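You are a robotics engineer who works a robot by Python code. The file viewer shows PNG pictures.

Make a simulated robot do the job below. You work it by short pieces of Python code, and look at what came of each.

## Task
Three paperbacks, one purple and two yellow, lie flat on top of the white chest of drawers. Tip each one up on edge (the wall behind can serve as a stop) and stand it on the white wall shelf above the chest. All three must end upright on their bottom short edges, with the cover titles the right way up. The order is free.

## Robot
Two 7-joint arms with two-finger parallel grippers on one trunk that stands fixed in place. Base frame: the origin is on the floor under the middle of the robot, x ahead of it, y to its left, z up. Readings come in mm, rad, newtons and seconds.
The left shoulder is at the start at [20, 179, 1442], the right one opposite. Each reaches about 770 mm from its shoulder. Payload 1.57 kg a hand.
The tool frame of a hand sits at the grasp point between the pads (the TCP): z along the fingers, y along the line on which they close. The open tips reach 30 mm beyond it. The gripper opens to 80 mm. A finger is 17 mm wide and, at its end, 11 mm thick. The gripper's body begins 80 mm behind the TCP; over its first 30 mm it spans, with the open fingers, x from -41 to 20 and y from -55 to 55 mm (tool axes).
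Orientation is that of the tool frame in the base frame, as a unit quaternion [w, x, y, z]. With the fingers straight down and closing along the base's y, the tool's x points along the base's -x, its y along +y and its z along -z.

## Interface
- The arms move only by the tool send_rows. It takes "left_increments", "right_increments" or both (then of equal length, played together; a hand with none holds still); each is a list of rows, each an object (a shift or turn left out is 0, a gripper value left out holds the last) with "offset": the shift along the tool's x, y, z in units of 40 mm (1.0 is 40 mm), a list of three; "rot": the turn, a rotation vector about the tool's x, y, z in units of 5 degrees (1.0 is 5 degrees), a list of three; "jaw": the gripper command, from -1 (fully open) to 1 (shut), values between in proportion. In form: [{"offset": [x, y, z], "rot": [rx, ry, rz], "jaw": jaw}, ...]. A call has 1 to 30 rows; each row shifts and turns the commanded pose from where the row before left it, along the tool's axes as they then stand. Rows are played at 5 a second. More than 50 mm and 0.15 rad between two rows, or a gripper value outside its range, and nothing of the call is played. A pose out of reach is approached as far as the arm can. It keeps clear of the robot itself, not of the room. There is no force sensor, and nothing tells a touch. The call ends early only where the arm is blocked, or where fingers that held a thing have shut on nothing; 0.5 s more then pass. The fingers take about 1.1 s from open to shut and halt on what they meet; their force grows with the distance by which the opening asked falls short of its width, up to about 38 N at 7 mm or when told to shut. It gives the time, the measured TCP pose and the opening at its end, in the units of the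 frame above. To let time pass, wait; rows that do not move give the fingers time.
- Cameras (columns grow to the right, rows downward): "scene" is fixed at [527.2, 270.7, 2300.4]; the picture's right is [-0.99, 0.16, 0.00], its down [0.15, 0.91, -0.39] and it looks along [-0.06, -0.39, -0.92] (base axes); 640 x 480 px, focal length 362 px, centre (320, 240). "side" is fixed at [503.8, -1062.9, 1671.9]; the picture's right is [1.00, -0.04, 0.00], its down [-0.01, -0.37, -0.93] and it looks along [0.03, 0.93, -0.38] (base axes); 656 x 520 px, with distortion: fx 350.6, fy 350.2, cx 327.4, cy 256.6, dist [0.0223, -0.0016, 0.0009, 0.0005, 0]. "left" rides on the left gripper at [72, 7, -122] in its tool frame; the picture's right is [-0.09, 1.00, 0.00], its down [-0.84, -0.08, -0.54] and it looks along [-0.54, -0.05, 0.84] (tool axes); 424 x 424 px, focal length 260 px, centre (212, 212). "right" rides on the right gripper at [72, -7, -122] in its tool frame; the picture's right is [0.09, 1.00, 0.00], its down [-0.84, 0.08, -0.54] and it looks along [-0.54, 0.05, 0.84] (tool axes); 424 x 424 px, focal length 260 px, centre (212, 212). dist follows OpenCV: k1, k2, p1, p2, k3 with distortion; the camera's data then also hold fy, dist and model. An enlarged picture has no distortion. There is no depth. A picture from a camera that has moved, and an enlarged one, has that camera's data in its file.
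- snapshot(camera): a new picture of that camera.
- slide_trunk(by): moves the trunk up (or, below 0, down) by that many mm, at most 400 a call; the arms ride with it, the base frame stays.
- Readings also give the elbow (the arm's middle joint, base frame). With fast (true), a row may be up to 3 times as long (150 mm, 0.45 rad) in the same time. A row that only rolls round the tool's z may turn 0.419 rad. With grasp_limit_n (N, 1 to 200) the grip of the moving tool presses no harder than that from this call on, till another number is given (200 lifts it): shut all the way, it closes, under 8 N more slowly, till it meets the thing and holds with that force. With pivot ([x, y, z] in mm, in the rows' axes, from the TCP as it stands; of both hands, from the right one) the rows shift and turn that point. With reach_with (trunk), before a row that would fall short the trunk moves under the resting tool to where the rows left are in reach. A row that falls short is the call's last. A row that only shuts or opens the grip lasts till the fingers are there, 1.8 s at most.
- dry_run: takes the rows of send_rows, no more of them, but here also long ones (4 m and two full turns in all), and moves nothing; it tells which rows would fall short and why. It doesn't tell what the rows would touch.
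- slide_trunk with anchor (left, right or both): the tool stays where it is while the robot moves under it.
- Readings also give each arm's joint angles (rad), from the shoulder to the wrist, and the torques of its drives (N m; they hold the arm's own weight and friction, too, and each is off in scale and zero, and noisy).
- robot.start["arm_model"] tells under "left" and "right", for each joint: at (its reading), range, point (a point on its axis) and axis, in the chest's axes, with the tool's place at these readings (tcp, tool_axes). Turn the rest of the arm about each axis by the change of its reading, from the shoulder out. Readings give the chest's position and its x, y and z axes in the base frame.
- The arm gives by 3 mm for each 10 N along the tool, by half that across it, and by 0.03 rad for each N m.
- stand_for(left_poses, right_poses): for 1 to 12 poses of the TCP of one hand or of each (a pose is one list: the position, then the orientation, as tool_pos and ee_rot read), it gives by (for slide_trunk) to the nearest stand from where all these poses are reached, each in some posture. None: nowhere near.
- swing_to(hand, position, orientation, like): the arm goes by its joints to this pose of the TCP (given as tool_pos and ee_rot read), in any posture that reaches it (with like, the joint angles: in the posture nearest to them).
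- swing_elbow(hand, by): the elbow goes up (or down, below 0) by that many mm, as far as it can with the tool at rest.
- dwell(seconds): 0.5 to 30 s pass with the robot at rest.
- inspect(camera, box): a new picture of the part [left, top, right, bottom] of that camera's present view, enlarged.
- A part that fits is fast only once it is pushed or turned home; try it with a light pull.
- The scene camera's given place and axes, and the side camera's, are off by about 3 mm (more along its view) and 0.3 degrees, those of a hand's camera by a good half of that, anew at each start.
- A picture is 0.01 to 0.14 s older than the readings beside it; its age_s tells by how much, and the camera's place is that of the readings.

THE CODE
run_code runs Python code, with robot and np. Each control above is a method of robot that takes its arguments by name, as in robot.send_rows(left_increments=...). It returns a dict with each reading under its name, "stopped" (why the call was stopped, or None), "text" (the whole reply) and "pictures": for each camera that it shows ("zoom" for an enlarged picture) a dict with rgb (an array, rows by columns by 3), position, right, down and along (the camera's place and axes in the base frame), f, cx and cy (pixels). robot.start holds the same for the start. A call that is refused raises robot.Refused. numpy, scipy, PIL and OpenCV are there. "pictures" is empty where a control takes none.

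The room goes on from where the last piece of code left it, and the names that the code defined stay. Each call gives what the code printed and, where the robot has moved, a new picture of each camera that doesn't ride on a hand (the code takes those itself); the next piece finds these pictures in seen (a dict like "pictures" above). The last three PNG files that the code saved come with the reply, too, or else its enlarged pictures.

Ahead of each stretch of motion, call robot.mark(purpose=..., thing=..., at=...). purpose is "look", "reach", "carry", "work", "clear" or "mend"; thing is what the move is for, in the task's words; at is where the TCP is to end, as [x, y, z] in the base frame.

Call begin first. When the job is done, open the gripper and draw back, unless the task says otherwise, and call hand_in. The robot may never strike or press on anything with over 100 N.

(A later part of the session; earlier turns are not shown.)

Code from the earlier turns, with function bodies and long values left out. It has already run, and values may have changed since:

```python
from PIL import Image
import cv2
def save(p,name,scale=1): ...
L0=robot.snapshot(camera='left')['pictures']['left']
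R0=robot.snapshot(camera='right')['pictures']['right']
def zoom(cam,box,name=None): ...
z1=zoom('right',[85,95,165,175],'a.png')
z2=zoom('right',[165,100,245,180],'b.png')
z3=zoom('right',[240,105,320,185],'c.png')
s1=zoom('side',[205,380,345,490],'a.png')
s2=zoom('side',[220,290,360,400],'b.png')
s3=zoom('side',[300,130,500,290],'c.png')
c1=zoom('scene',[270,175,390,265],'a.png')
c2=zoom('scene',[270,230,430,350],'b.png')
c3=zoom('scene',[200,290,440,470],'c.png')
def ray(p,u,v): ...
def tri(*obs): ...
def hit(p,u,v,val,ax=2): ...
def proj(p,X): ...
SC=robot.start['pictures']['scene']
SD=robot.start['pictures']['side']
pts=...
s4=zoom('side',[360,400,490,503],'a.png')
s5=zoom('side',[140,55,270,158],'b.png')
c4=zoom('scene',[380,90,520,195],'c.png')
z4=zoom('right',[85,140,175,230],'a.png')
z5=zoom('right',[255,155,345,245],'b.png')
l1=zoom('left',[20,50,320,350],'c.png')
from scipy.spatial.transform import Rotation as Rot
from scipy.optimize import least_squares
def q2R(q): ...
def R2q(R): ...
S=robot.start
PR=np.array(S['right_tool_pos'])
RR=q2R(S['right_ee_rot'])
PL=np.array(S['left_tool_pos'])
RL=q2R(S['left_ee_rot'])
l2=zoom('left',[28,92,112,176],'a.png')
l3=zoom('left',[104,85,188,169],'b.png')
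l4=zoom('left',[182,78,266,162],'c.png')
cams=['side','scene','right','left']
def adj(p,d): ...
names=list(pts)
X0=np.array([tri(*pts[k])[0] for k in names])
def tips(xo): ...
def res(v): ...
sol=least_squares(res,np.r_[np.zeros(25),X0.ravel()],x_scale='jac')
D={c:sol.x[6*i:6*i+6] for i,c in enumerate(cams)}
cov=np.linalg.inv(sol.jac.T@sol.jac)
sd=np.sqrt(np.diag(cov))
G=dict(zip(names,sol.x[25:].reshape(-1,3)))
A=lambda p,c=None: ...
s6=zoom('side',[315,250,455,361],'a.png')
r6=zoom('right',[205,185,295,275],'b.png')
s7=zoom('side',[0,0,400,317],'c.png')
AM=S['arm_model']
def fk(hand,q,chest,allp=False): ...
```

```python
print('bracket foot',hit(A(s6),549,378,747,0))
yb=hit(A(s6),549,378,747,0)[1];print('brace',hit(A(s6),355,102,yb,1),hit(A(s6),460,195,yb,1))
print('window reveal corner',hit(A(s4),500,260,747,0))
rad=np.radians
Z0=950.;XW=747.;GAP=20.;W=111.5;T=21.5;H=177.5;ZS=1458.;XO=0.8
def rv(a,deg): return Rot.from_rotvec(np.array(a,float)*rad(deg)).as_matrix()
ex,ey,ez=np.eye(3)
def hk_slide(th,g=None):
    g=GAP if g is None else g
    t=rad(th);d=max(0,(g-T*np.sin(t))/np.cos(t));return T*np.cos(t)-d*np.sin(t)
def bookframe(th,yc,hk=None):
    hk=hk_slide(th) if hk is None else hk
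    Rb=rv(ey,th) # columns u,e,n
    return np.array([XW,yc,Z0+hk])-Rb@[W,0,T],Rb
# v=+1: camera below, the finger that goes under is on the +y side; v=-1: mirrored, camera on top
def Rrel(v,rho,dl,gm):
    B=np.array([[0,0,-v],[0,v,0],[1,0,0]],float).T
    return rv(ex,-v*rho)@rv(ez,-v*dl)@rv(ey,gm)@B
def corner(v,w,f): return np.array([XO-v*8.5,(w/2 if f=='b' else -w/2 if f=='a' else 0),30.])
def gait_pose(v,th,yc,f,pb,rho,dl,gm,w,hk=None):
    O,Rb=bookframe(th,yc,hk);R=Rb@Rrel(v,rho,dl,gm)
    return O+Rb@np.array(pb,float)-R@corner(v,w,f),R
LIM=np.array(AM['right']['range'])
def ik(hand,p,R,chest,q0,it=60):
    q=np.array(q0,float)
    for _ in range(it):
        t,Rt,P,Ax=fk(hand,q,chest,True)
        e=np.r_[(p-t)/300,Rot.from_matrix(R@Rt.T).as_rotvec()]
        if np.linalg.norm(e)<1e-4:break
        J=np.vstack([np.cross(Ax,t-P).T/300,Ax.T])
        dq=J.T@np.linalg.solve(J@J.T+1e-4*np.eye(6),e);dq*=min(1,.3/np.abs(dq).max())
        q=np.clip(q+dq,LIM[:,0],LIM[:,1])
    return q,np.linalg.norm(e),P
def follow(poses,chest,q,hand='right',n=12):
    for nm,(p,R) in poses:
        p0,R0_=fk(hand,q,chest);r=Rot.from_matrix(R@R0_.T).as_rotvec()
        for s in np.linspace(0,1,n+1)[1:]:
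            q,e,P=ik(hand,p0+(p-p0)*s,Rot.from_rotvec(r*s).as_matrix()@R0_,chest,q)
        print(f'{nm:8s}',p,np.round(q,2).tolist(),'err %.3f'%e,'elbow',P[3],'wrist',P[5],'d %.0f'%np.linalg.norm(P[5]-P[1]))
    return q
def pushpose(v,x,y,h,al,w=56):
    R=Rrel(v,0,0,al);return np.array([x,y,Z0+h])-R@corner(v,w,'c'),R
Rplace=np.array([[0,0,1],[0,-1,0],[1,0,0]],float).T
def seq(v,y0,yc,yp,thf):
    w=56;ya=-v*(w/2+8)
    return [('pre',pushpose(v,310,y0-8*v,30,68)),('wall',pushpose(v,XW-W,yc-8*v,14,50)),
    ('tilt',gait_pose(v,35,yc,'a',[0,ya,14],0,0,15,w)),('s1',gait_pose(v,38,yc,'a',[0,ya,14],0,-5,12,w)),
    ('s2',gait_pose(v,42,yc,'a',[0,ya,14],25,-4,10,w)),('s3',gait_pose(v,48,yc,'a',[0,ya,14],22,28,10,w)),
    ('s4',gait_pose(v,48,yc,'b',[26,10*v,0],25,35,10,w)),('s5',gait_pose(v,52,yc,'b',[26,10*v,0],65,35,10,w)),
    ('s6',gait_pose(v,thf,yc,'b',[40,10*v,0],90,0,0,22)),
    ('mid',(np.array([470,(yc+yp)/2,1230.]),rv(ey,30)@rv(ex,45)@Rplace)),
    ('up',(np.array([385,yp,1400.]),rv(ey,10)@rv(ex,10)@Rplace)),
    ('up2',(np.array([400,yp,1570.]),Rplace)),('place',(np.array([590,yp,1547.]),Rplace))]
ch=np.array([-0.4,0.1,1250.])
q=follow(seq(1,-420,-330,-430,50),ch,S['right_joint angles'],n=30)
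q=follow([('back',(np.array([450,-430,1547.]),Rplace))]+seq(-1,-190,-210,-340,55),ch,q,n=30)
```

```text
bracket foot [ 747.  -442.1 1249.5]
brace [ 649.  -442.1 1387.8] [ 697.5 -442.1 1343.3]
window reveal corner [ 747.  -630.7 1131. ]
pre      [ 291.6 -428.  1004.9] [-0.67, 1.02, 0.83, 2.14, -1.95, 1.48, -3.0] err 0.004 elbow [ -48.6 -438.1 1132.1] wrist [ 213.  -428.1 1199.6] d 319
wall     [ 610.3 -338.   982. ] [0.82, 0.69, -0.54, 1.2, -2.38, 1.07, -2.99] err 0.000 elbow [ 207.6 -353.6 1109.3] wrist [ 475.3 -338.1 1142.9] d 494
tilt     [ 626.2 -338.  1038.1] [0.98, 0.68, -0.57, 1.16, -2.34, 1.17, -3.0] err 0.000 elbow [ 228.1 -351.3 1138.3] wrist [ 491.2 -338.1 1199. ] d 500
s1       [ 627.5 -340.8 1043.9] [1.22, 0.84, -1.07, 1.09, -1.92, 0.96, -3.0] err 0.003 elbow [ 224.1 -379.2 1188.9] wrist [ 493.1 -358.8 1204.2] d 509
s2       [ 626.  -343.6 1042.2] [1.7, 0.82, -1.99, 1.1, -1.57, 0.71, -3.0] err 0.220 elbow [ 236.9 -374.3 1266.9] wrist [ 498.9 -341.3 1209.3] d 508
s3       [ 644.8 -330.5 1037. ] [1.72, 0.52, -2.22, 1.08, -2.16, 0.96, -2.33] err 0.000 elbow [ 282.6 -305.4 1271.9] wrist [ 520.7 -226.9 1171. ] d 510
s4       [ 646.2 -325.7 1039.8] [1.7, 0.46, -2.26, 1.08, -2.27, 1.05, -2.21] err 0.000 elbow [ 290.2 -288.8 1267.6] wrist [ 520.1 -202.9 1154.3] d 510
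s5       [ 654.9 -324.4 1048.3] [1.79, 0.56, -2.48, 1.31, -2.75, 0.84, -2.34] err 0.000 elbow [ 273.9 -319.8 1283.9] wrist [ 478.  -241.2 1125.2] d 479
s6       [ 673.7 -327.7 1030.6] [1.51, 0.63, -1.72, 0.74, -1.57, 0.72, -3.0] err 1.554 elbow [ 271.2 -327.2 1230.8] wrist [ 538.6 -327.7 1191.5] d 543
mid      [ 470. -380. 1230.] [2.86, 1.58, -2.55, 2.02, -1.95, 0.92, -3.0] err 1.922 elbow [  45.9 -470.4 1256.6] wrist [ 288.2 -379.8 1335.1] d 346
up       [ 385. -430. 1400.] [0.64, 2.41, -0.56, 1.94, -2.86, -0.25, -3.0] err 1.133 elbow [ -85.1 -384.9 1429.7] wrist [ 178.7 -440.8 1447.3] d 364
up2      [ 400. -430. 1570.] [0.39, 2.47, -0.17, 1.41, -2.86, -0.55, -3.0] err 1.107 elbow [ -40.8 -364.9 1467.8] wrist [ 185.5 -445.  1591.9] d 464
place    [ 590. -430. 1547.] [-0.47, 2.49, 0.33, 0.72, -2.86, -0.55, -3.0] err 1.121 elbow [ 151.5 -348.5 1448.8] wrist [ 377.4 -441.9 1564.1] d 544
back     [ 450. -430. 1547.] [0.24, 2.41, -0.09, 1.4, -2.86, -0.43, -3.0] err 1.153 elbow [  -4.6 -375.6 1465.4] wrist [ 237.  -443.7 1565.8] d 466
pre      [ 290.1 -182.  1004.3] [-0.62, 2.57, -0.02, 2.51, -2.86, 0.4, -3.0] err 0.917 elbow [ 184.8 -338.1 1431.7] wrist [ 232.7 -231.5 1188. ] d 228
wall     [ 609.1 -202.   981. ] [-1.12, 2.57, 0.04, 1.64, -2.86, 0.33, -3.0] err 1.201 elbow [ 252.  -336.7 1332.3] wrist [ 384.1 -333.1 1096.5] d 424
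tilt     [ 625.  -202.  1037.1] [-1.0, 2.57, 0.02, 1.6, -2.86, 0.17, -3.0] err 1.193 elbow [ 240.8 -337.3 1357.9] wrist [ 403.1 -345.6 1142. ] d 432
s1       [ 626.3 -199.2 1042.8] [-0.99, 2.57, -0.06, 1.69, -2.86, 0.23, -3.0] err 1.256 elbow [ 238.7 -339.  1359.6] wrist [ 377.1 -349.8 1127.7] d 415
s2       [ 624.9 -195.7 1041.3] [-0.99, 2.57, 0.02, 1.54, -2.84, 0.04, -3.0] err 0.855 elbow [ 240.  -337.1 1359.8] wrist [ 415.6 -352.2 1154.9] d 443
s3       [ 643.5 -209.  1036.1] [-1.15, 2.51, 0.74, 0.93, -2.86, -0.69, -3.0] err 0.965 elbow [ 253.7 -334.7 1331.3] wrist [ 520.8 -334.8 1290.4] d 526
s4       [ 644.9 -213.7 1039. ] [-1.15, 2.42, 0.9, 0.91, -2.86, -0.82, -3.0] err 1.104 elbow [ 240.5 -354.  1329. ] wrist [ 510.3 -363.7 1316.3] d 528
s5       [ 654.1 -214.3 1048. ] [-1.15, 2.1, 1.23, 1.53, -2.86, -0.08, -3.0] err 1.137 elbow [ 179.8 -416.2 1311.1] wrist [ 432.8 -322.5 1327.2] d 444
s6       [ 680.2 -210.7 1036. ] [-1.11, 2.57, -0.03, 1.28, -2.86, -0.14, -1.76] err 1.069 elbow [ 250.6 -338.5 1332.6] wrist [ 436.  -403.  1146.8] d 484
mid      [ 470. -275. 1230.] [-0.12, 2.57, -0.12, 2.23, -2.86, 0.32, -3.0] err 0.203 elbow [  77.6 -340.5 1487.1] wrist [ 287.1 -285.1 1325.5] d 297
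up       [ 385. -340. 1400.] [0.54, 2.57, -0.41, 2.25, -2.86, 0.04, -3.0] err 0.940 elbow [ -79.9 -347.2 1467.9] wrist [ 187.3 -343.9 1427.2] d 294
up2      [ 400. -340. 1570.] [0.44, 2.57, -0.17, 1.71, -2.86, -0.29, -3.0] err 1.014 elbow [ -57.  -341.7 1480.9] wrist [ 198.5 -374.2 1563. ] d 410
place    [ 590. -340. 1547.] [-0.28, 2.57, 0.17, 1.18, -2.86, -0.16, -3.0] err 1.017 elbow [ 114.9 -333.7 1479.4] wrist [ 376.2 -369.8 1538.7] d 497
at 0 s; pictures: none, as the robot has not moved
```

```python
print('flipped wrist, v=+1 then v=-1')
qf=np.array([-0.4,0.7,0.5,2.14,-1.95+np.pi,-1.48,0.14])
q=follow(seq(1,-420,-330,-430,50),ch,qf,n=30)
print('present wrist, v=-1')
q=follow([('a',(np.array([300,-190,1200.]),rv(ez,-90)@RR))]+seq(-1,-190,-210,-340,55),ch,S['right_joint angles'],n=30)
```

```text
flipped wrist, v=+1 then v=-1
pre      [ 291.6 -428.  1004.9] [-0.47, 0.91, 0.76, 2.14, 1.11, -1.63, 0.07] err 0.000 elbow [ -35.8 -420.5 1094.2] wrist [ 212.9 -428.1 1199.7] d 319
wall     [ 610.3 -338.   982. ] [0.77, 0.61, -0.36, 1.2, 0.66, -1.14, 0.07] err 0.000 elbow [ 209.6 -337.  1093.3] wrist [ 475.3 -338.1 1142.9] d 494
tilt     [ 626.2 -338.  1038.1] [0.92, 0.59, -0.37, 1.15, 0.67, -1.24, 0.05] err 0.000 elbow [ 232.3 -333.6 1121.6] wrist [ 491.2 -338.1 1199. ] d 500
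s1       [ 627.5 -340.8 1043.9] [0.95, 0.6, -0.34, 1.09, 0.78, -1.24, -0.07] err 0.000 elbow [ 234.6 -336.1 1128.7] wrist [ 493.1 -358.8 1204.2] d 509
s2       [ 626.  -343.6 1042.2] [1.0, 0.63, -0.48, 1.1, 0.73, -1.26, -0.37] err 0.000 elbow [ 238.  -339.1 1139.1] wrist [ 498.9 -341.4 1209.3] d 508
s3       [ 644.8 -330.5 1037. ] [1.02, 0.45, -0.69, 1.08, 0.09, -1.32, 0.19] err 0.000 elbow [ 261.4 -289.6 1127.8] wrist [ 520.7 -226.9 1171. ] d 510
s4       [ 646.2 -325.7 1039.8] [1.02, 0.42, -0.76, 1.08, -0.05, -1.33, 0.27] err 0.000 elbow [ 263.1 -280.5 1123.3] wrist [ 520.1 -202.9 1154.4] d 510
s5       [ 654.9 -324.4 1048.3] [0.95, 0.67, -0.94, 1.31, -0.02, -0.99, -0.13] err 0.000 elbow [ 226.8 -340.9 1121.7] wrist [ 478.  -241.2 1125.2] d 479
s6       [ 673.7 -327.7 1030.6] [1.27, 0.59, -1.04, 0.73, 1.08, -0.93, -1.49] err 0.000 elbow [ 268.6 -320.2 1189.2] wrist [ 538.8 -327.7 1191.5] d 543
mid      [ 470. -380. 1230.] [1.25, 1.58, -0.95, 2.02, 1.2, -0.91, -1.78] err 0.000 elbow [  45.1 -470.4 1259. ] wrist [ 288.2 -380.  1335. ] d 346
up       [ 385. -430. 1400.] [1.45, 1.85, -0.77, 2.0, 1.55, -0.81, -2.65] err 0.000 elbow [ -37.8 -464.7 1277.7] wrist [ 178.2 -429.9 1436.5] d 350
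up2      [ 400. -430. 1570.] [1.85, 1.19, -0.49, 1.55, 1.2, -1.38, -2.99] err 0.000 elbow [ 129.1 -444.3 1307.1] wrist [ 190.  -429.9 1570. ] d 441
place    [ 590. -430. 1547.] [2.23, 0.92, -1.52, 0.89, 1.57, -0.71, -3.0] err 0.187 elbow [ 175.6 -393.3 1373.9] wrist [ 380.  -429.9 1547. ] d 530
present wrist, v=-1
a        [ 300. -190. 1200.] [-0.15, 2.57, 0.38, 2.13, -0.65, 1.17, -0.93] err 0.000 elbow [  83.1 -329.  1493.1] wrist [ 299.5 -190.  1410. ] d 323
pre      [ 290.1 -182.  1004.3] [-0.74, 2.38, 0.33, 2.51, -2.29, 0.87, 1.94] err 0.208 elbow [ 186.  -372.6 1393.1] wrist [ 241.8 -191.7 1200.1] d 228
wall     [ 609.1 -202.   981. ] [-1.15, 2.57, 0.6, 1.42, -2.06, 0.43, 1.44] err 0.302 elbow [ 260.2 -324.3 1331.5] wrist [ 474.6 -238.5 1191.1] d 463
tilt     [ 625.  -202.  1037.1] [-1.15, 2.57, 0.72, 1.36, -1.78, 0.53, 1.1] err 0.172 elbow [ 260.6 -322.1 1334. ] wrist [ 488.5 -227.2 1223.9] d 472
s1       [ 626.3 -199.2 1042.8] [-1.15, 2.57, 0.77, 1.36, -1.86, 0.66, 1.19] err 0.225 elbow [ 260.8 -321.1 1335.2] wrist [ 489.5 -216.9 1235.8] d 472
s2       [ 624.9 -195.7 1041.3] [-1.15, 2.57, 0.75, 1.31, -1.64, 0.58, 1.4] err 0.195 elbow [ 260.7 -321.5 1334.8] wrist [ 495.  -228.5 1237.2] d 478
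s3       [ 643.5 -209.  1036.1] [-1.15, 2.57, 0.43, 1.01, 0.5, 0.52, -0.73] err 0.329 elbow [ 259.1 -327.8 1328.5] wrist [ 510.  -344.4 1229.5] d 518
s4       [ 644.9 -213.7 1039. ] [-1.15, 2.57, 0.35, 0.95, 0.81, 0.68, -0.96] err 0.409 elbow [ 258.3 -329.6 1327.2] wrist [ 507.4 -368.9 1229.8] d 524
s5       [ 654.1 -214.3 1048. ] [-1.15, 2.57, 0.36, 1.27, 1.86, 0.47, -1.4] err 0.267 elbow [ 258.4 -329.5 1327.3] wrist [ 478.5 -315.9 1171. ] d 485
s6       [ 680.2 -210.7 1036. ] [-1.15, 2.57, 0.74, 0.94, 1.94, -0.59, -1.05] err 0.566 elbow [ 260.7 -321.7 1334.4] wrist [ 526.9 -306.6 1290.2] d 525
mid      [ 470. -275. 1230.] [-0.13, 2.24, 0.13, 2.23, 0.88, -0.57, -0.83] err 0.000 elbow [  70.5 -404.6 1429.3] wrist [ 288.2 -275.  1335. ] d 298
up       [ 385. -340. 1400.] [0.59, 2.57, -0.4, 2.25, 0.83, -0.09, -1.34] err 0.001 elbow [ -90.6 -346.8 1462.9] wrist [ 178.3 -340.  1436.4] d 293
up2      [ 400. -340. 1570.] [0.47, 2.38, 0.09, 1.78, 1.91, -0.42, -2.61] err 0.000 elbow [ -50.9 -377.3 1453.3] wrist [ 190.  -339.9 1570. ] d 397
place    [ 590. -340. 1547.] [-0.33, 2.49, 0.44, 1.2, 1.97, -0.25, -2.73] err 0.000 elbow [ 121.9 -346.7 1466.9] wrist [ 380.  -339.9 1547. ] d 494
at 0 s; pictures: none, as the robot has not moved
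```

```python
# camera below; finger a (+y) stays on the spine, finger b (-y) goes under the book
B0=np.array([[0,0,-1],[0,1,0],[1,0,0]],float).T
def Rrel(rho,dl,gm): return rv(ex,rho)@rv(ez,dl)@rv(ey,gm)@B0
def corner(w,f): return np.array([XO-8.5,(w/2 if f=='a' else -w/2 if f=='b' else 0),30.])
def gait_pose(th,yc,f,pb,rho,dl,gm,w,hk=None):
    O,Rb=bookframe(th,yc,hk);R=Rb@Rrel(rho,dl,gm)
    return O+Rb@np.array(pb,float)-R@corner(w,f),R
def pushpose(x,y,h,al,w=56):
    R=Rrel(0,0,al);return np.array([x,y,Z0+h])-R@corner(w,'c'),R
def seq(y0,yc,yp,thf,gf):
    w=56;ya=w/2
    Rp=Rrel(0,0,gf)
    return [('pre0',pushpose(295,y0,90,68)),('pre',pushpose(325,y0,14,68)),('wall',pushpose(XW-W,yc,14,50)),
    ('tilt',gait_pose(28,yc,'a',[0,ya,14],0,0,15,w)),('s1',gait_pose(30,yc,'a',[0,ya,14],0,-5,12,w)),
    ('s2',gait_pose(33,yc,'a',[0,ya,14],25,-4,10,w)),('s3',gait_pose(36,yc,'a',[0,ya,14],24,28,10,w)),
    ('s4',gait_pose(36,yc,'b',[26,-16,0],28,35,10,w)),('s5',gait_pose(48,yc,'b',[26,-16,0],65,35,10,w)),
    ('s6',gait_pose(thf,yc,'b',[40,-16,0],90,0,gf,22)),
    ('mid',(np.array([470,(yc+yp)/2,1230.]),rv(ey,25)@rv(ex,45)@Rp)),
    ('up',(np.array([375,yp,1400.]),rv(ey,8)@rv(ex,10)@Rp)),
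    ('up2',(np.array([385,yp,1575.]),Rp)),('place',(np.array([575,yp,1555.]),Rp))]
ch=np.array([-0.4,0.1,1250.])
for a in [(-190,-190,-190,55,10),(-420,-305,-270,50,0)]:
    q=follow(seq(*a),ch,[0.2,1.0,-0.5,2.2,0.5,-1.4,0.1],n=30);print()
def mkrows(poses,p0,R0_):
    rows=[]
    for t in poses:
        p,R=t[0],t[1]
        r={'offset':(R0_.T@(p-p0)/40).tolist(),'rot':(np.degrees(Rot.from_matrix(R0_.T@R).as_rotvec())/5).tolist()}
        if len(t)>2 and t[2] is not None: r['jaw']=float(1-2*t[2]/80)
        rows.append(r);p0,R0_=p,R
    return rows
d=robot.dry_run(right_increments=mkrows([x[1] for x in seq(-190,-190,-190,55,10)],PR-[0,0,0],RR))
print(d)
```

```text
pre0     [ 276.6 -190.  1064.9] [0.56, 0.99, -0.4, 2.51, 1.15, -2.01, 1.22] err 0.242 elbow [ 131.6 -416.7 1121.1] wrist [ 245.4 -209.7 1252.4] d 228
pre      [ 306.6 -190.   988.9] [0.37, 1.0, -0.57, 2.51, 0.79, -1.76, 1.07] err 0.049 elbow [ 104.1 -415.1 1099.2] wrist [ 235.9 -193.3 1179.6] d 228
wall     [ 610.3 -190.   982. ] [0.87, 0.51, -0.73, 1.38, 0.52, -1.21, 0.54] err 0.000 elbow [ 234.6 -303.4 1095.4] wrist [ 475.3 -190.1 1142.9] d 468
tilt     [ 617.8 -190.  1024.3] [0.87, 0.54, -0.71, 1.48, 0.47, -1.19, 0.58] err 0.000 elbow [ 232.7 -311.9 1099.7] wrist [ 464.3 -190.1 1167.5] d 452
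s1       [ 617.2 -187.2 1028. ] [0.88, 0.5, -0.74, 1.49, 0.35, -1.26, 0.67] err 0.000 elbow [ 237.2 -302.5 1098.3] wrist [ 461.8 -169.4 1168.2] d 450
s2       [ 614.8 -184.4 1024. ] [0.81, 0.46, -0.58, 1.49, 0.41, -1.25, 0.93] err 0.000 elbow [ 230.5 -294.2 1083. ] wrist [ 463.1 -186.8 1169.2] d 451
s3       [ 630.3 -196.9 1015.2] [0.75, 0.55, -0.43, 1.21, 1.24, -0.84, 0.1] err 0.000 elbow [ 211.9 -321.9 1081.9] wrist [ 479.  -300.5 1117.4] d 493
s4       [ 631.9 -200.3 1019.5] [0.73, 0.52, -0.34, 1.11, 1.45, -0.85, -0.13] err 0.000 elbow [ 211.9 -315.8 1077. ] wrist [ 481.1 -322.2 1100. ] d 506
s5       [ 648.9 -201.6 1042.3] [0.65, 0.46, -0.27, 1.29, 1.05, -0.66, 0.82] err 0.000 elbow [ 202.  -300.8 1056.3] wrist [ 467.1 -284.9 1106.5] d 482
s6       [ 679.7 -203.6 1036.8] [1.18, 0.23, -0.35, 0.68, 0.59, -1.21, 1.54] err 0.000 elbow [ 293.7 -237.1 1165.8] wrist [ 561.  -240.1 1206.1] d 547
mid      [ 470. -190. 1230.] [0.89, 0.71, -0.3, 2.26, 0.75, -1.74, 1.45] err 0.000 elbow [ 212.5 -362.7 1128.8] wrist [ 293.4 -215.8 1340.7] d 291
up       [ 375. -190. 1400.] [1.58, 0.82, -0.45, 2.36, 1.04, -2.01, 1.13] err 0.000 elbow [ 226.5 -384.2 1276.8] wrist [ 175.2 -196.4 1464.3] d 265
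up2      [ 385. -190. 1575.] [2.08, 0.63, -0.64, 1.79, 0.92, -1.94, 0.7] err 0.000 elbow [ 222.6 -337.3 1389.2] wrist [ 178.2 -190.1 1611.5] d 395
place    [ 575. -190. 1555.] [1.94, 0.47, -0.79, 1.25, 0.7, -1.41, 0.48] err 0.000 elbow [ 263.1 -293.6 1365. ] wrist [ 368.2 -190.1 1591.5] d 488

pre0     [ 276.6 -420.  1064.9] [-0.59, 1.03, 0.99, 2.22, 1.3, -1.7, 0.18] err 0.000 elbow [ -39.9 -440.5 1132.9] wrist [ 197.9 -420.1 1259.6] d 300
pre      [ 306.6 -420.   988.9] [-0.58, 1.03, 0.69, 2.11, 1.14, -1.44, 0.17] err 0.000 elbow [ -35.6 -438.6 1126.7] wrist [ 227.9 -420.1 1183.6] d 325
wall     [ 610.3 -305.   982. ] [0.8, 0.63, -0.5, 1.27, 0.67, -1.13, 0.22] err 0.000 elbow [ 211.1 -339.2 1097.4] wrist [ 475.3 -305.1 1142.9] d 485
tilt     [ 617.8 -305.  1024.3] [0.79, 0.66, -0.47, 1.37, 0.64, -1.1, 0.26] err 0.000 elbow [ 206.  -347.7 1100.2] wrist [ 464.2 -305.1 1167.5] d 469
s1       [ 617.2 -302.2 1028. ] [0.78, 0.64, -0.49, 1.42, 0.5, -1.14, 0.38] err 0.000 elbow [ 207.8 -342.2 1096.4] wrist [ 461.8 -284.4 1168.2] d 462
s2       [ 614.8 -299.4 1024. ] [0.75, 0.58, -0.34, 1.39, 0.58, -1.17, 0.63] err 0.000 elbow [ 207.7 -331.8 1086. ] wrist [ 463.1 -301.8 1169.2] d 467
s3       [ 630.3 -311.9 1015.2] [0.84, 0.57, -0.15, 0.85, 1.36, -1.06, -0.34] err 0.000 elbow [ 222.2 -332.  1104.5] wrist [ 479.  -415.5 1117.4] d 533
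s4       [ 631.9 -315.3 1019.5] [0.91, 0.54, -0.07, 0.64, 1.49, -1.12, -0.55] err 0.000 elbow [ 235.2 -326.4 1118. ] wrist [ 481.1 -437.2 1100. ] d 550
s5       [ 648.9 -316.6 1042.3] [0.73, 0.52, -0.03, 1.0, 1.34, -0.84, 0.35] err 0.000 elbow [ 209.6 -322.1 1079.6] wrist [ 467.1 -399.8 1106.5] d 519
s6       [ 673.7 -313.3 1030.6] [1.09, 0.39, -0.3, 0.78, 0.51, -1.13, 1.49] err 0.000 elbow [ 274.  -280.8 1147.3] wrist [ 538.7 -313.3 1191.4] d 539
mid      [ 470.  -287.5 1230. ] [0.61, 0.96, -0.05, 2.26, 0.75, -1.47, 1.36] err 0.000 elbow [ 139.  -416.2 1127.1] wrist [ 279.7 -287.6 1318.7] d 290
up       [ 375. -270. 1400.] [1.13, 1.17, -0.08, 2.43, 1.03, -1.62, 0.98] err 0.000 elbow [ 136.2 -446.4 1226.7] wrist [ 167.  -270.1 1429.2] d 249
up2      [ 385. -270. 1575.] [1.88, 0.86, -0.45, 1.9, 0.91, -1.74, 0.55] err 0.000 elbow [ 202.8 -390.9 1334.8] wrist [ 175.  -270.1 1575. ] d 372
place    [ 575. -270. 1555.] [1.76, 0.64, -0.61, 1.37, 0.67, -1.23, 0.36] err 0.000 elbow [ 254.4 -339.6 1318.4] wrist [ 365.  -270.1 1555. ] d 470

{'stopped': None, 'text': 'right hand would fall short: row 1, 2, 3, 4, 5, 6, 7, 8, 9, 10, 11, 12, 13, 14 (row 1: joint 4 at its end (1 is at the shoulder); short by 308.0 mm and 0.209 rad; another posture of the arm reaches the last pose; with reach_with the robot looks for a place from which the rows are in reach)', 'right hand would fall short': 'row 1, 2, 3, 4, 5, 6, 7, 8, 9, 10, 11, 12, 13, 14 (row 1: joint 4 at its end (1 is at the shoulder); short by 308.0 mm and 0.209 rad; another posture of the arm reaches the last pose; with reach_with the robot looks for a place from which the rows are in reach)', 'pictures': {}}
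at 0 s; pictures: scene, side
```

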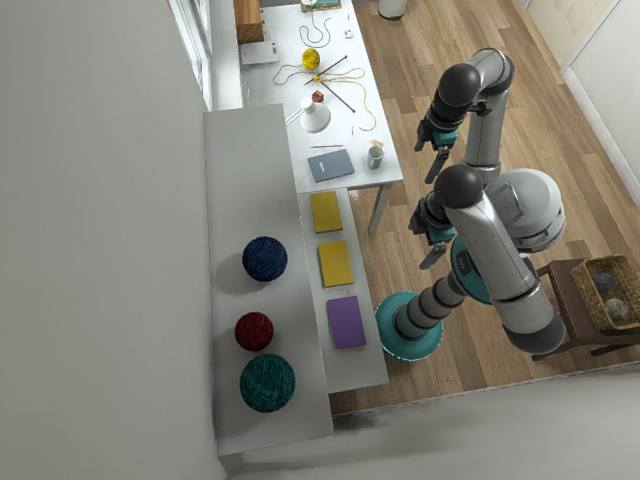

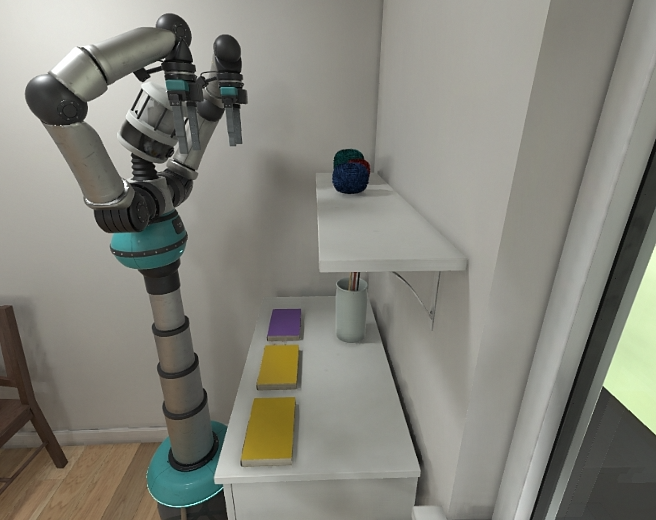

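```python
def seq(y0,yc,yp,thf,gf):
    w=80;ya=46
    Rp=Rrel(0,0,gf)
    return [('pre0',pushpose(315,y0+6,85,80)),('pre',pushpose(328,y0+6,12,76)),('wall',pushpose(XW-W,yc+6,13,55)),
    ('tilt',gait_pose(30,yc,'a',[0,ya,13],0,0,20,w)),('s1',gait_pose(34,yc,'a',[0,ya,13],0,-4,15,w)),
    ('s2',gait_pose(38,yc,'a',[0,ya,13],17,-3,10,w)),('s3',gait_pose(42,yc,'a',[0,ya,13],17,19,8,w)),
    ('s4',gait_pose(42,yc,'b',[26,-27,0],20,25,8,w)),('s5',gait_pose(52,yc,'b',[28,-27,0],50,25,6,72)),
    ('s6',gait_pose(thf,yc,'b',[48,-20,0],90,0,gf,22)),
    ('mid',(np.array([470,(yc+yp)/2-40,1230.]),rv(ey,25)@rv(ex,55)@Rp)),
    ('up',(np.array([385,yp-50,1400.]),rv(ey,15)@rv(ex,20)@Rp)),
    ('up2',(np.array([395,yp-15,1600.]),Rp)),('place',(np.array([575,yp,1575.]),Rp))]
ch=np.array([-0.4,0.1,1295.])
for a in [(-190,-190,-190,53,5),(-420,-305,-270,50,0)]:
    q=follow(seq(*a),ch,[0.2,1.2,-0.6,2.2,0.7,-1.4,0.5],n=30);print()
tgt=pushpose(315,-184,85,80)
for q0 in ([0.2,1.2,-0.6,2.2,0.7,-1.4,0.5],[0.2,1.5,-0.6,2.2,1.2,-1.4,0.5],[0.2,0.9,-0.6,2.2,0.7,-1.4,0.5]):
    qt,e,P=ik('right',*tgt,ch,q0);print(np.round(qt,2).tolist(),e,P[3])
qt,e,P=ik('right',*tgt,ch,[0.2,1.2,-0.6,2.2,0.7,-1.4,0.5])
qs=np.array(S['right_joint angles'])
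for s in np.linspace(0,1,11):
    t,Rt,P,_=fk('right',qs+(qt-qs)*s,ch,True);print(round(s,1),t,'wrist',P[5],'elbow',P[3])
```

```text
pre0     [ 302.2 -184.  1063.2] [0.6, 0.88, -0.56, 2.44, 1.12, -2.01, 1.1] err 0.000 elbow [ 150.  -394.3 1145.6] wrist [ 265.7 -184.1 1270. ] d 247
pre      [ 313.3 -184.   989.2] [0.4, 0.92, -0.67, 2.37, 0.81, -1.74, 1.01] err 0.000 elbow [ 113.7 -400.3 1128.2] wrist [ 262.5 -184.1 1193. ] d 263
wall     [ 612.  -184.   983.2] [0.88, 0.44, -0.78, 1.22, 0.55, -1.16, 0.51] err 0.000 elbow [ 241.8 -286.1 1137.6] wrist [ 491.5 -184.1 1155.2] d 492
tilt     [ 621.  -184.  1029.7] [0.91, 0.48, -0.76, 1.32, 0.53, -1.19, 0.54] err 0.000 elbow [ 243.5 -295.  1146.6] wrist [ 486.  -184.1 1190.6] d 478
s1       [ 622.1 -181.7 1036.9] [0.92, 0.45, -0.78, 1.33, 0.44, -1.24, 0.62] err 0.000 elbow [ 247.5 -288.3 1147.6] wrist [ 484.7 -167.7 1195.1] d 476
s2       [ 619.7 -180.  1033.3] [0.86, 0.44, -0.67, 1.35, 0.46, -1.21, 0.81] err 0.000 elbow [ 238.7 -287.8 1134.4] wrist [ 480.3 -180.4 1190.4] d 472
s3       [ 634.9 -188.7 1027.1] [0.83, 0.5, -0.55, 1.16, 0.97, -0.93, 0.3] err 0.000 elbow [ 229.3 -306.6 1135.7] wrist [ 494.3 -262.1 1164.7] d 499
s4       [ 638.9 -194.  1035.6] [0.83, 0.5, -0.49, 1.09, 1.14, -0.9, 0.14] err 0.000 elbow [ 228.7 -308.  1136.1] wrist [ 497.1 -286.6 1159.8] d 508
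s5       [ 661.8 -200.9 1053.2] [0.83, 0.44, -0.41, 1.09, 0.94, -0.86, 0.75] err 0.000 elbow [ 235.8 -292.1 1133.4] wrist [ 503.1 -274.5 1169.4] d 509
s6       [ 682.  -204.9 1028. ] [1.09, 0.21, -0.4, 0.67, 0.5, -1.05, 1.6] err 0.000 elbow [ 286.  -230.  1185.3] wrist [ 556.  -223.3 1195. ] d 547
mid      [ 470. -230. 1230.] [0.58, 0.84, -0.18, 2.32, 0.65, -1.49, 1.6] err 0.000 elbow [ 151.4 -393.3 1145.5] wrist [ 284.8 -245.  1327.9] d 275
up       [ 385. -240. 1400.] [1.22, 1.01, -0.21, 2.42, 1.06, -1.83, 1.18] err 0.000 elbow [ 178.2 -423.3 1266.7] wrist [ 187.4 -246.3 1470.7] d 252
up2      [ 395. -205. 1600.] [1.93, 0.71, -0.57, 1.94, 0.86, -1.87, 0.7] err 0.000 elbow [ 227.7 -356.8 1398.6] wrist [ 185.8 -205.1 1618.3] d 364
place    [ 575. -190. 1575.] [1.79, 0.53, -0.73, 1.45, 0.61, -1.37, 0.55] err 0.000 elbow [ 269.3 -310.9 1371.6] wrist [ 365.8 -190.1 1593.3] d 457

pre0     [ 302.2 -414.  1063.2] [0.25, 1.91, -0.59, 2.04, 1.67, -0.97, 0.33] err 0.000 elbow [  22.7 -459.3 1379.3] wrist [ 265.7 -414.1 1270. ] d 341
pre      [ 313.3 -414.   989.2] [0.15, 1.74, -0.67, 1.99, 1.41, -0.81, 0.43] err 0.000 elbow [  36.6 -469.  1330.9] wrist [ 262.5 -414.1 1193. ] d 353
wall     [ 612.  -299.   983.2] [0.87, 0.61, -0.69, 1.1, 0.75, -1.05, 0.24] err 0.000 elbow [ 223.3 -332.3 1151.4] wrist [ 491.5 -299.1 1155.2] d 507
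tilt     [ 621.  -299.  1029.7] [0.89, 0.66, -0.66, 1.21, 0.73, -1.07, 0.28] err 0.000 elbow [ 221.  -342.8 1160. ] wrist [ 486.  -299.1 1190.6] d 493
s1       [ 622.1 -296.7 1036.9] [0.89, 0.64, -0.68, 1.25, 0.63, -1.11, 0.38] err 0.000 elbow [ 223.  -339.8 1159.3] wrist [ 484.7 -282.7 1195.1] d 487
s2       [ 619.7 -295.  1033.3] [0.84, 0.63, -0.58, 1.26, 0.68, -1.09, 0.57] err 0.000 elbow [ 216.7 -338.9 1149.4] wrist [ 480.3 -295.3 1190.4] d 487
s3       [ 634.9 -303.7 1027.1] [0.89, 0.6, -0.43, 0.88, 1.23, -0.97, -0.12] err 0.000 elbow [ 227.5 -334.  1159.4] wrist [ 494.3 -377.1 1164.7] d 531
s4       [ 638.9 -309.  1035.6] [0.94, 0.57, -0.36, 0.72, 1.37, -1.01, -0.31] err 0.000 elbow [ 237.1 -328.5 1168.6] wrist [ 497.1 -401.6 1159.8] d 544
s5       [ 661.8 -315.9 1053.2] [0.95, 0.55, -0.34, 0.75, 1.27, -0.89, 0.31] err 0.000 elbow [ 241.  -323.1 1169.2] wrist [ 503.  -389.5 1169.4] d 542
s6       [ 678.9 -317.3 1024.5] [1.11, 0.39, -0.49, 0.57, 0.68, -0.92, 1.46] err 0.000 elbow [ 276.6 -278.4 1196.5] wrist [ 543.8 -317.3 1185.3] d 553
mid      [ 470.  -327.5 1230. ] [0.2, 1.34, 0.02, 2.22, 0.79, -0.99, 1.74] err 0.000 elbow [  60.5 -462.9 1236.8] wrist [ 279.7 -327.5 1318.7] d 300
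up       [ 385. -320. 1400.] [0.16, 1.43, 0.68, 2.36, 1.18, -1.28, 1.08] err 0.000 elbow [  44.8 -470.  1276.2] wrist [ 182.1 -320.1 1454.3] d 268
up2      [ 395. -285. 1600.] [0.13, 2.03, 0.79, 1.94, 1.35, -0.94, 0.88] err 0.000 elbow [  20.7 -431.5 1443. ] wrist [ 185.  -285.1 1600. ] d 363
place    [ 575. -270. 1575.] [-0.41, 2.37, 0.8, 1.47, 1.16, -0.53, 1.07] err 0.000 elbow [ 126.9 -367.2 1491.8] wrist [ 365.  -270.1 1575. ] d 454

[0.6, 0.88, -0.56, 2.44, 1.12, -2.01, 1.1] 8.056662442378911e-05 [ 150.  -394.3 1145.6]
[0.61, 0.9, -0.59, 2.44, 1.13, -1.99, 1.11] 2.604726950978649e-08 [ 150.4 -397.1 1150.2]
[0.6, 0.88, -0.56, 2.44, 1.12, -2.01, 1.1] 9.482105564629705e-05 [ 150.  -394.3 1145.6]
0.0 [ 210.1 -180.7 1473.3] wrist [ 209.8 -180.8 1683.3] elbow [  32.1 -330.4 1545.1]
0.1 [ 248.4 -151.  1469.8] wrist [ 220.2 -248.3 1653.8] elbow [  23.1 -371.2 1515.6]
0.2 [ 289.7 -138.  1498.2] wrist [ 230.6 -304.7 1611.4] elbow [  17.9 -406.5 1479.1]
0.3 [ 336.6 -160.2 1535.3] wrist [ 241.9 -346.1 1559.1] elbow [  17.6 -434.8 1437.2]
0.4 [ 389.  -215.6 1548.6] wrist [ 254.3 -369.5 1501.1] elbow [  22.7 -455.3 1391.4]
0.5 [ 441.6 -280.6 1512.6] wrist [ 267.  -373.7 1442.3] elbow [  33.3 -467.2 1343.8]
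0.6 [ 481.9 -322.4 1424.1] wrist [ 278.4 -359.2 1387.5] elbow [  49.4 -470.2 1296.4]
0.7 [ 492.9 -319.2 1304.4] wrist [ 286.3 -328.5 1340.8] elbow [  70.2 -463.9 1251.2]
0.8 [ 461.7 -275.1 1187.5] wrist [ 288.1 -285.6 1305.1] elbow [  94.7 -448.8 1210.1]
0.9 [ 390.7 -218.7 1102.9] wrist [ 281.7 -235.6 1281.7] elbow [ 121.8 -425.3 1174.5]
1.0 [ 302.2 -184.  1063.2] wrist [ 265.7 -184.1 1270. ] elbow [ 150.  -394.3 1145.6]
at 0 s; pictures: none, as the robot has not moved
```

```python
def show(r):
    global st
    st=r
    print('t',r['clock'],'stopped',r['stopped'],'pos',r['right_tool_pos'],'rot',r['right_ee_rot'],'w',r['right_width'])
    print(' q',r['right_joint angles'],'tau',r['right_joint torques'],'elbow',r['right_elbow'],'chest',r['chest position'])
tp,tR=pushpose(305,-215,80,80)
qt,e,P=ik('right',tp,tR,ch,[0.4,1.0,-0.6,2.3,1.1,-1.7,1.0]);print(qt.round(2).tolist(),e)
robot.mark(purpose='reach',thing='middle yellow paperback',at=[float(x) for x in tp])
r=robot.slide_trunk(by=-150);show(r)
try:
    r=robot.swing_to(hand='right',position=tp.tolist(),orientation=R2q(tR),like=qt.tolist());show(r)
except robot.Refused as ex_: print('refused',ex_)
hp=robot.snapshot(camera='right')['pictures']['right'];save(hp,'a.png',2)
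```

```text
[0.52, 1.08, -0.52, 2.46, 1.17, -1.85, 1.05] 6.475792874196087e-07
t 2.4 stopped None pos [210.6, -180.5, 1469.9] rot [0.0, 0.0, 1.0, 0.001] w 79.7
 q [0.026, 2.525, 0.831, 1.595, -0.421, 2.009, -2.391] tau [4.87, 2.39, 2.1, -4.22, -0.06, -0.05, -0.03] elbow [32.4, -334.0, 1546.5] chest [0.2, -0.3, 1293.1]
t 7.7 stopped None pos [291.3, -215.2, 1057.7] rot [0.086, 0.001, 0.996, 0.002] w 79.7
 q [0.565, 1.108, -0.567, 2.464, 1.199, -1.813, 1.066] tau [8.5, 4.87, 4.88, 0.71, -0.05, 0.05, -0.11] elbow [119.9, -434.5, 1182.9] chest [0.2, -0.3, 1292.9]
at 8 s; pictures: scene, side, a.png
```

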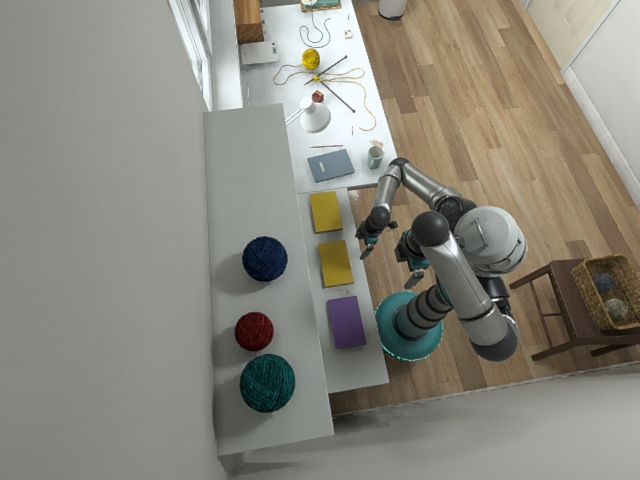

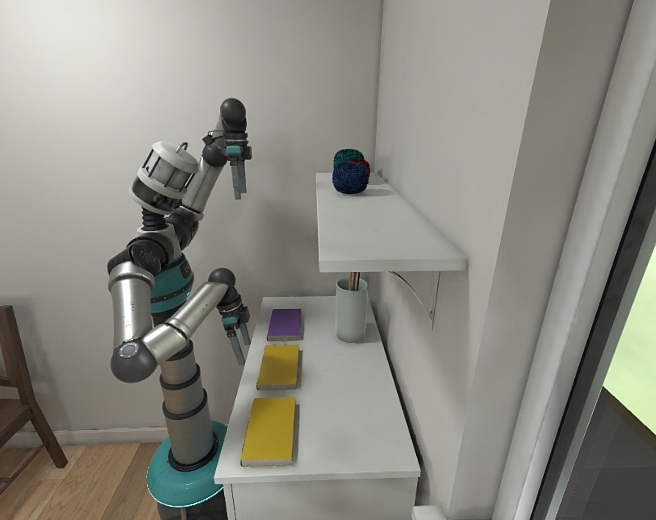

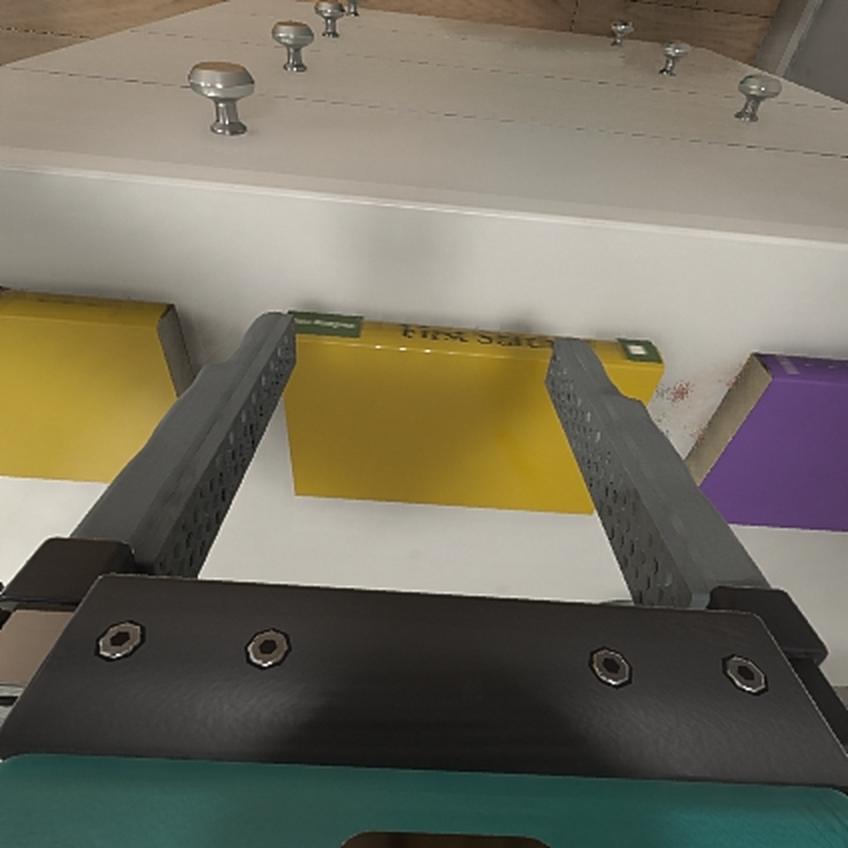

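```python
DT=np.r_[RR.T@D['right'][:3],RR.T@D['right'][3:]]
def cur(): return np.array(st['right_tool_pos'],float),q2R(st['right_ee_rot'])
def look(cam,box=None):
    p=zoom(cam,box) if box else robot.snapshot(camera=cam)['pictures'][cam]
    raw=dict(p)
    if cam=='right':
        R=cur()[1];p=adj(p,np.r_[R@DT[:3],R@DT[3:]])
    else: p=adj(p,D[cam])
    p['raw']=raw;p['cam']=cam;raw['cam']=cam
    return p
def around(cam,X,half):
    base={'side':A(SD),'scene':A(SC)}.get(cam) or look(cam)
    u,v=proj(base,X);h,w=base['rgb'].shape[:2];hv=half*h/w
    u=np.clip(u,half,w-half);v=np.clip(v,hv,h-hv)
    return look(cam,[int(round(u-half)),int(round(v-hv)),int(round(u+half)),int(round(v+hv))])
def overlay(p,name,P3=(),scale=2,col=(255,0,0)):
    im=cv2.resize(np.asarray(p['rgb']).astype(np.uint8),None,fx=scale,fy=scale,interpolation=cv2.INTER_CUBIC)
    for X in P3:
        u,v=proj(p,X)*scale
        if abs(u)<1e4 and abs(v)<1e4: cv2.circle(im,(int(round(u)),int(round(v))),2,col,-1)
    Image.fromarray(im).save(name)
def tippts():
    p,R=cur();w=st['right_width']/2
    return [p+R@[XO+sx*8.5,sy*(w+t),30] for sx in(-1,1) for sy in(-1,1) for t in(0,11)]
GP=[G[k] for k in names]+[G[k]*[1,1,0]+[0,0,Z0] for k in names if 'spine' in k]
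h1=look('right',[60,130,200,270]);overlay(h1,'a.png',GP+tippts())
h2=look('right',[260,150,400,290]);overlay(h2,'b.png',GP+tippts())
h3=around('side',[330,-230,1000],55);overlay(h3,'c.png',GP+tippts())
```

```text
at 8 s; pictures: a.png, b.png, c.png
```

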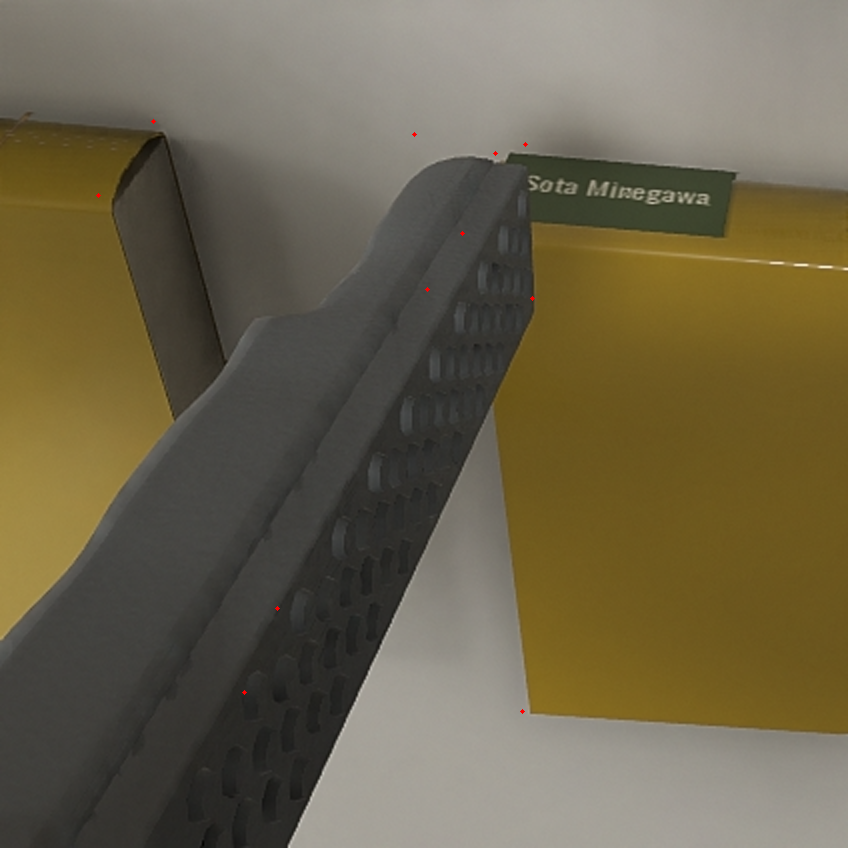

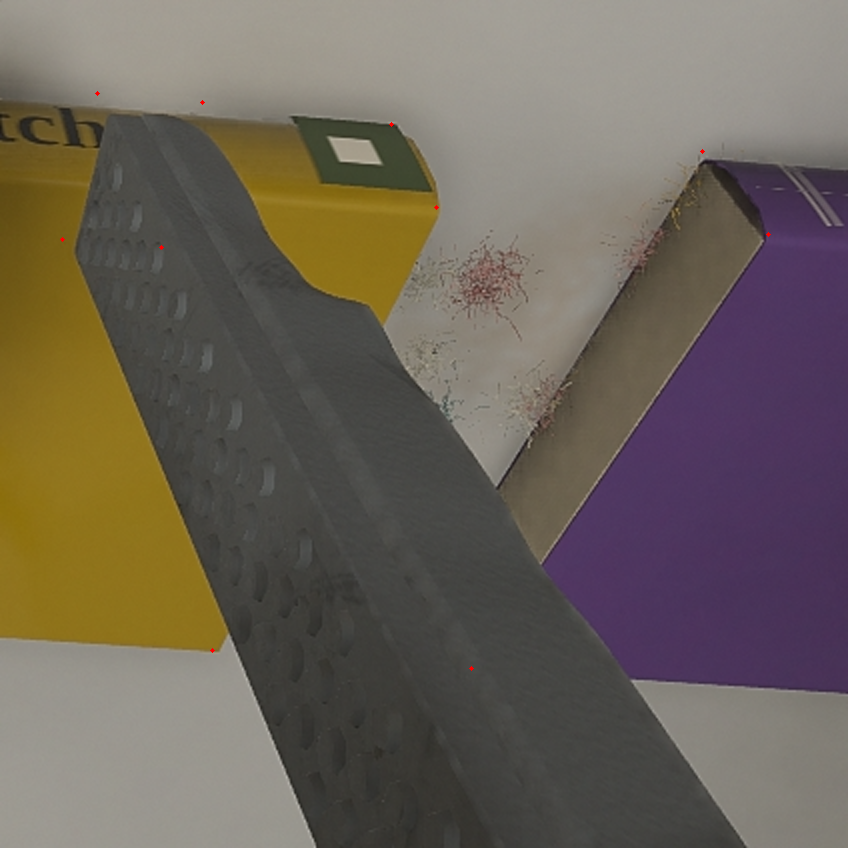

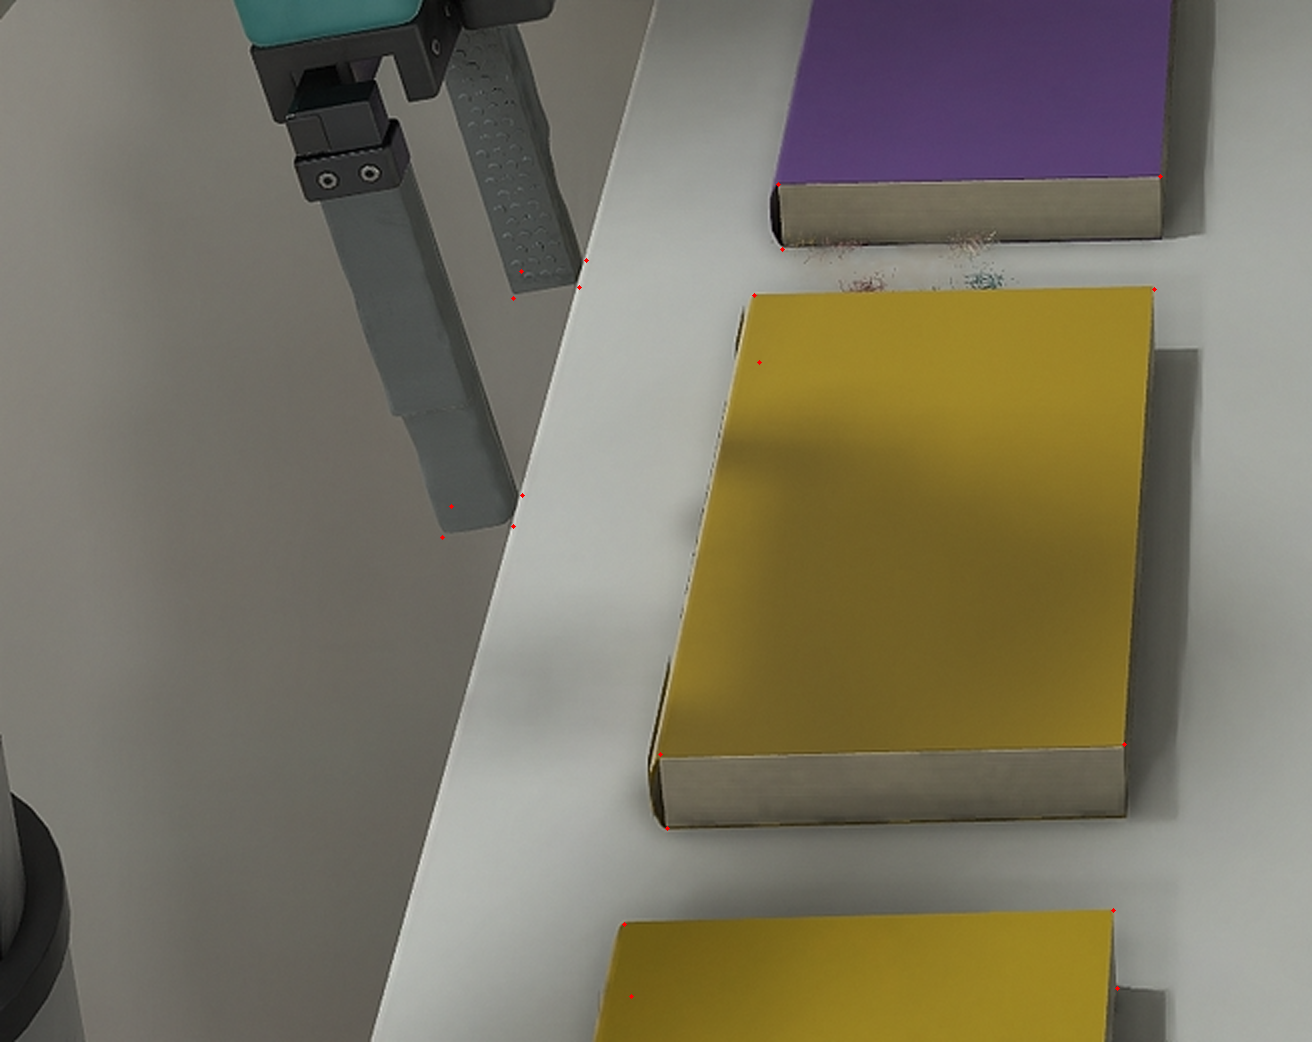

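```python
P1,R1=cur()
for p,Pp,Rp in[(z4,PR,RR),(R0,PR,RR),(S['pictures']['right'],PR,RR),(h1['raw'],P1,R1),(h2['raw'],P1,R1)]: print(Rp.T@(p['position']-Pp),(Rp.T@p['along']).round(4).tolist())
H1=dict(h1['raw'],cam='right2');H2=dict(h2['raw'],cam='right2');H3=h3['raw']
pts['Y2 fore,-y'].append((H1,530/2,713/2));pts['Y2 fore,+y'].append((H2,220/2,652/2))
pts['Y1 spine,+y'].append((H1,112/2,208/2));pts['P spine,-y'].append((H2,766/2,237/2));pts['Y2 spine,+y'].append((H2,438/2,208/2))
def tips2(xo,L,hw):
    o=[]
    for (p,u,v,_),(Pp,Rp,sx,sy) in zip(tips(0),[(PR,RR,1,-1),(PR,RR,-1,-1),(PR,RR,1,1),(PR,RR,-1,1),(PL,RL,1,-1),(PL,RL,-1,-1),(PL,RL,1,1),(PL,RL,-1,1),(PR,RR,1,1),(PR,RR,-1,1),(PL,RL,1,1),(PL,RL,-1,1)]):
        o.append((p,u,v,Pp+Rp@[xo+8.5*sx,hw*sy,L]))
    o+=[(H3,512/2,294/2,P1+R1@[xo+8.5,hw,L]),(H3,577/2,284/2,P1+R1@[xo-8.5,hw,L])]
    return o
def res2(v):
    D={c:v[6*i:6*i+6] for i,c in enumerate(cams)};xo,L,hw=v[24:27];n2=v[27:33];X=v[33:].reshape(-1,3);r=[]
    D['right2']=np.r_[R1@RR.T@D['right'][:3],R1@RR.T@D['right'][3:]]+n2
    r+=list(n2[:3]/.5)+list(n2[3:]/.002)
    for k,x in zip(names,X):
        for p,u,w in pts[k]:
            s=(2.5 if 'spine' in k or 'chest' in k or 'shelf' in k else 1.0) if p['f']>700 else 0.8
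            r+=list((proj(adj(p,D[p['cam']]),x)-[u,w])/s)
    for p,u,w,x in tips2(xo,L,hw): r+=list((proj(adj(p,D[p['cam']]),x)-[u,w])/(4 if p['cam']=='right' else 1.5))
    for c in cams:
        s=1 if c in('side','scene') else .57
        r+=list(D[c][:3]/(3*s))+list(D[c][3:]/(np.radians(.3)*s))
    g=dict(zip(names,X))
    zs=[g[k][2] for k in names if 'shelf' in k];r+=list((np.array(zs)-np.mean(zs))/.5)
    zs=[g[k][2] for k in names if 'chest' in k or 'low' in k];r+=list((np.array(zs)-np.mean(zs))/.5)
    r+=[xo/2,(L-30)/1,(hw-40)/1]
    return np.array(r)
sol2=least_squares(res2,np.r_[sol.x[:24],0,30,40,np.zeros(6),sol.x[25:]],x_scale='jac')
sd=np.sqrt(np.diag(np.linalg.inv(sol2.jac.T@sol2.jac)))
print(sol2.cost,sol2.x[24:27])
D={c:sol2.x[6*i:6*i+6] for i,c in enumerate(cams)}
for c in cams: print(c,D[c][:3],np.round(np.degrees(D[c][3:]),2).tolist())
G=dict(zip(names,sol2.x[33:].reshape(-1,3)))
for k,s in zip(names,sd[33:].reshape(-1,3)): print(k,G[k],s)
DT=np.r_[RR.T@D['right'][:3],RR.T@D['right'][3:]]
```

```text
[  72.7   -7.2 -121.3] [-0.5399, 0.0465, 0.8405]
[  72.7   -7.2 -121.3] [-0.5399, 0.0465, 0.8405]
[  72.7   -7.2 -121.3] [-0.5399, 0.0465, 0.8405]
[  70.8   -6.8 -122.2] [-0.539, 0.0503, 0.8407]
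[  70.8   -6.8 -122.2] [-0.539, 0.0503, 0.8407]
22.9701469439789 [ 0.2 30.4 40.9]
side [-1.9 -0.9  1.5] [-0.04, -0.16, -0.09]
scene [-0.1 -2.   0.4] [-0.21, 0.16, 0.17]
right [2.  1.  0.6] [0.03, -0.07, 0.0]
left [-1.1 -2.2  0.2] [0.09, 0.06, 0.07]
Y1 fore,-y [ 445.1 -508.6  971.6] [1.2 0.8 1.3]
Y1 fore,+y [ 445.2 -330.7  971.8] [1.2 0.8 1.2]
Y1 spine,-y [ 336.2 -508.   971.1] [1.4 1.1 1.7]
Y1 spine,+y [ 336.2 -329.9  971.4] [1.3 0.9 1.5]
Y2 fore,-y [ 445.2 -278.2  971.8] [1.2 0.8 1.2]
Y2 fore,+y [ 445.5 -100.9  971.7] [1.2 0.8 1.2]
Y2 spine,-y [ 336.4 -278.   971.9] [1.4 1.1 1.9]
Y2 spine,+y [ 336.  -101.   971.5] [1.3 1.  1.6]
P fore,-y [445.2 -48.8 972.1] [1.2 0.9 1.3]
P fore,+y [445.6 129.1 972.3] [1.3 1.  1.5]
P spine,-y [336.3 -48.7 971.4] [1.3 1.1 1.6]
P spine,+y [336.3 128.7 972. ] [1.5 1.4 2.5]
chest front,-y [ 280.  -527.6  949.7] [1.5 1.3 1.6]
chest front,+y [279.9 266.4 949.7] [1.8 1.9 1.7]
shelf front,-y [ 508.9 -550.  1457.9] [1.6 2.7 1.3]
shelf back,-y [ 746.1 -551.  1458.1] [1.8 2.7 1.3]
shelf front,+y [ 508.8  347.6 1458. ] [2.1 2.2 1.4]
shelf back,+y [ 747.7  347.8 1458. ] [2.2 2.2 1.4]
chest back,-y [ 727.4 -528.6  949.8] [1.6 1.5 1.6]
Y1 low fore,+y [ 445.4 -331.3  949.7] [1.3 1.  1.7]
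at 8 s; pictures: none, as the robot has not moved
```

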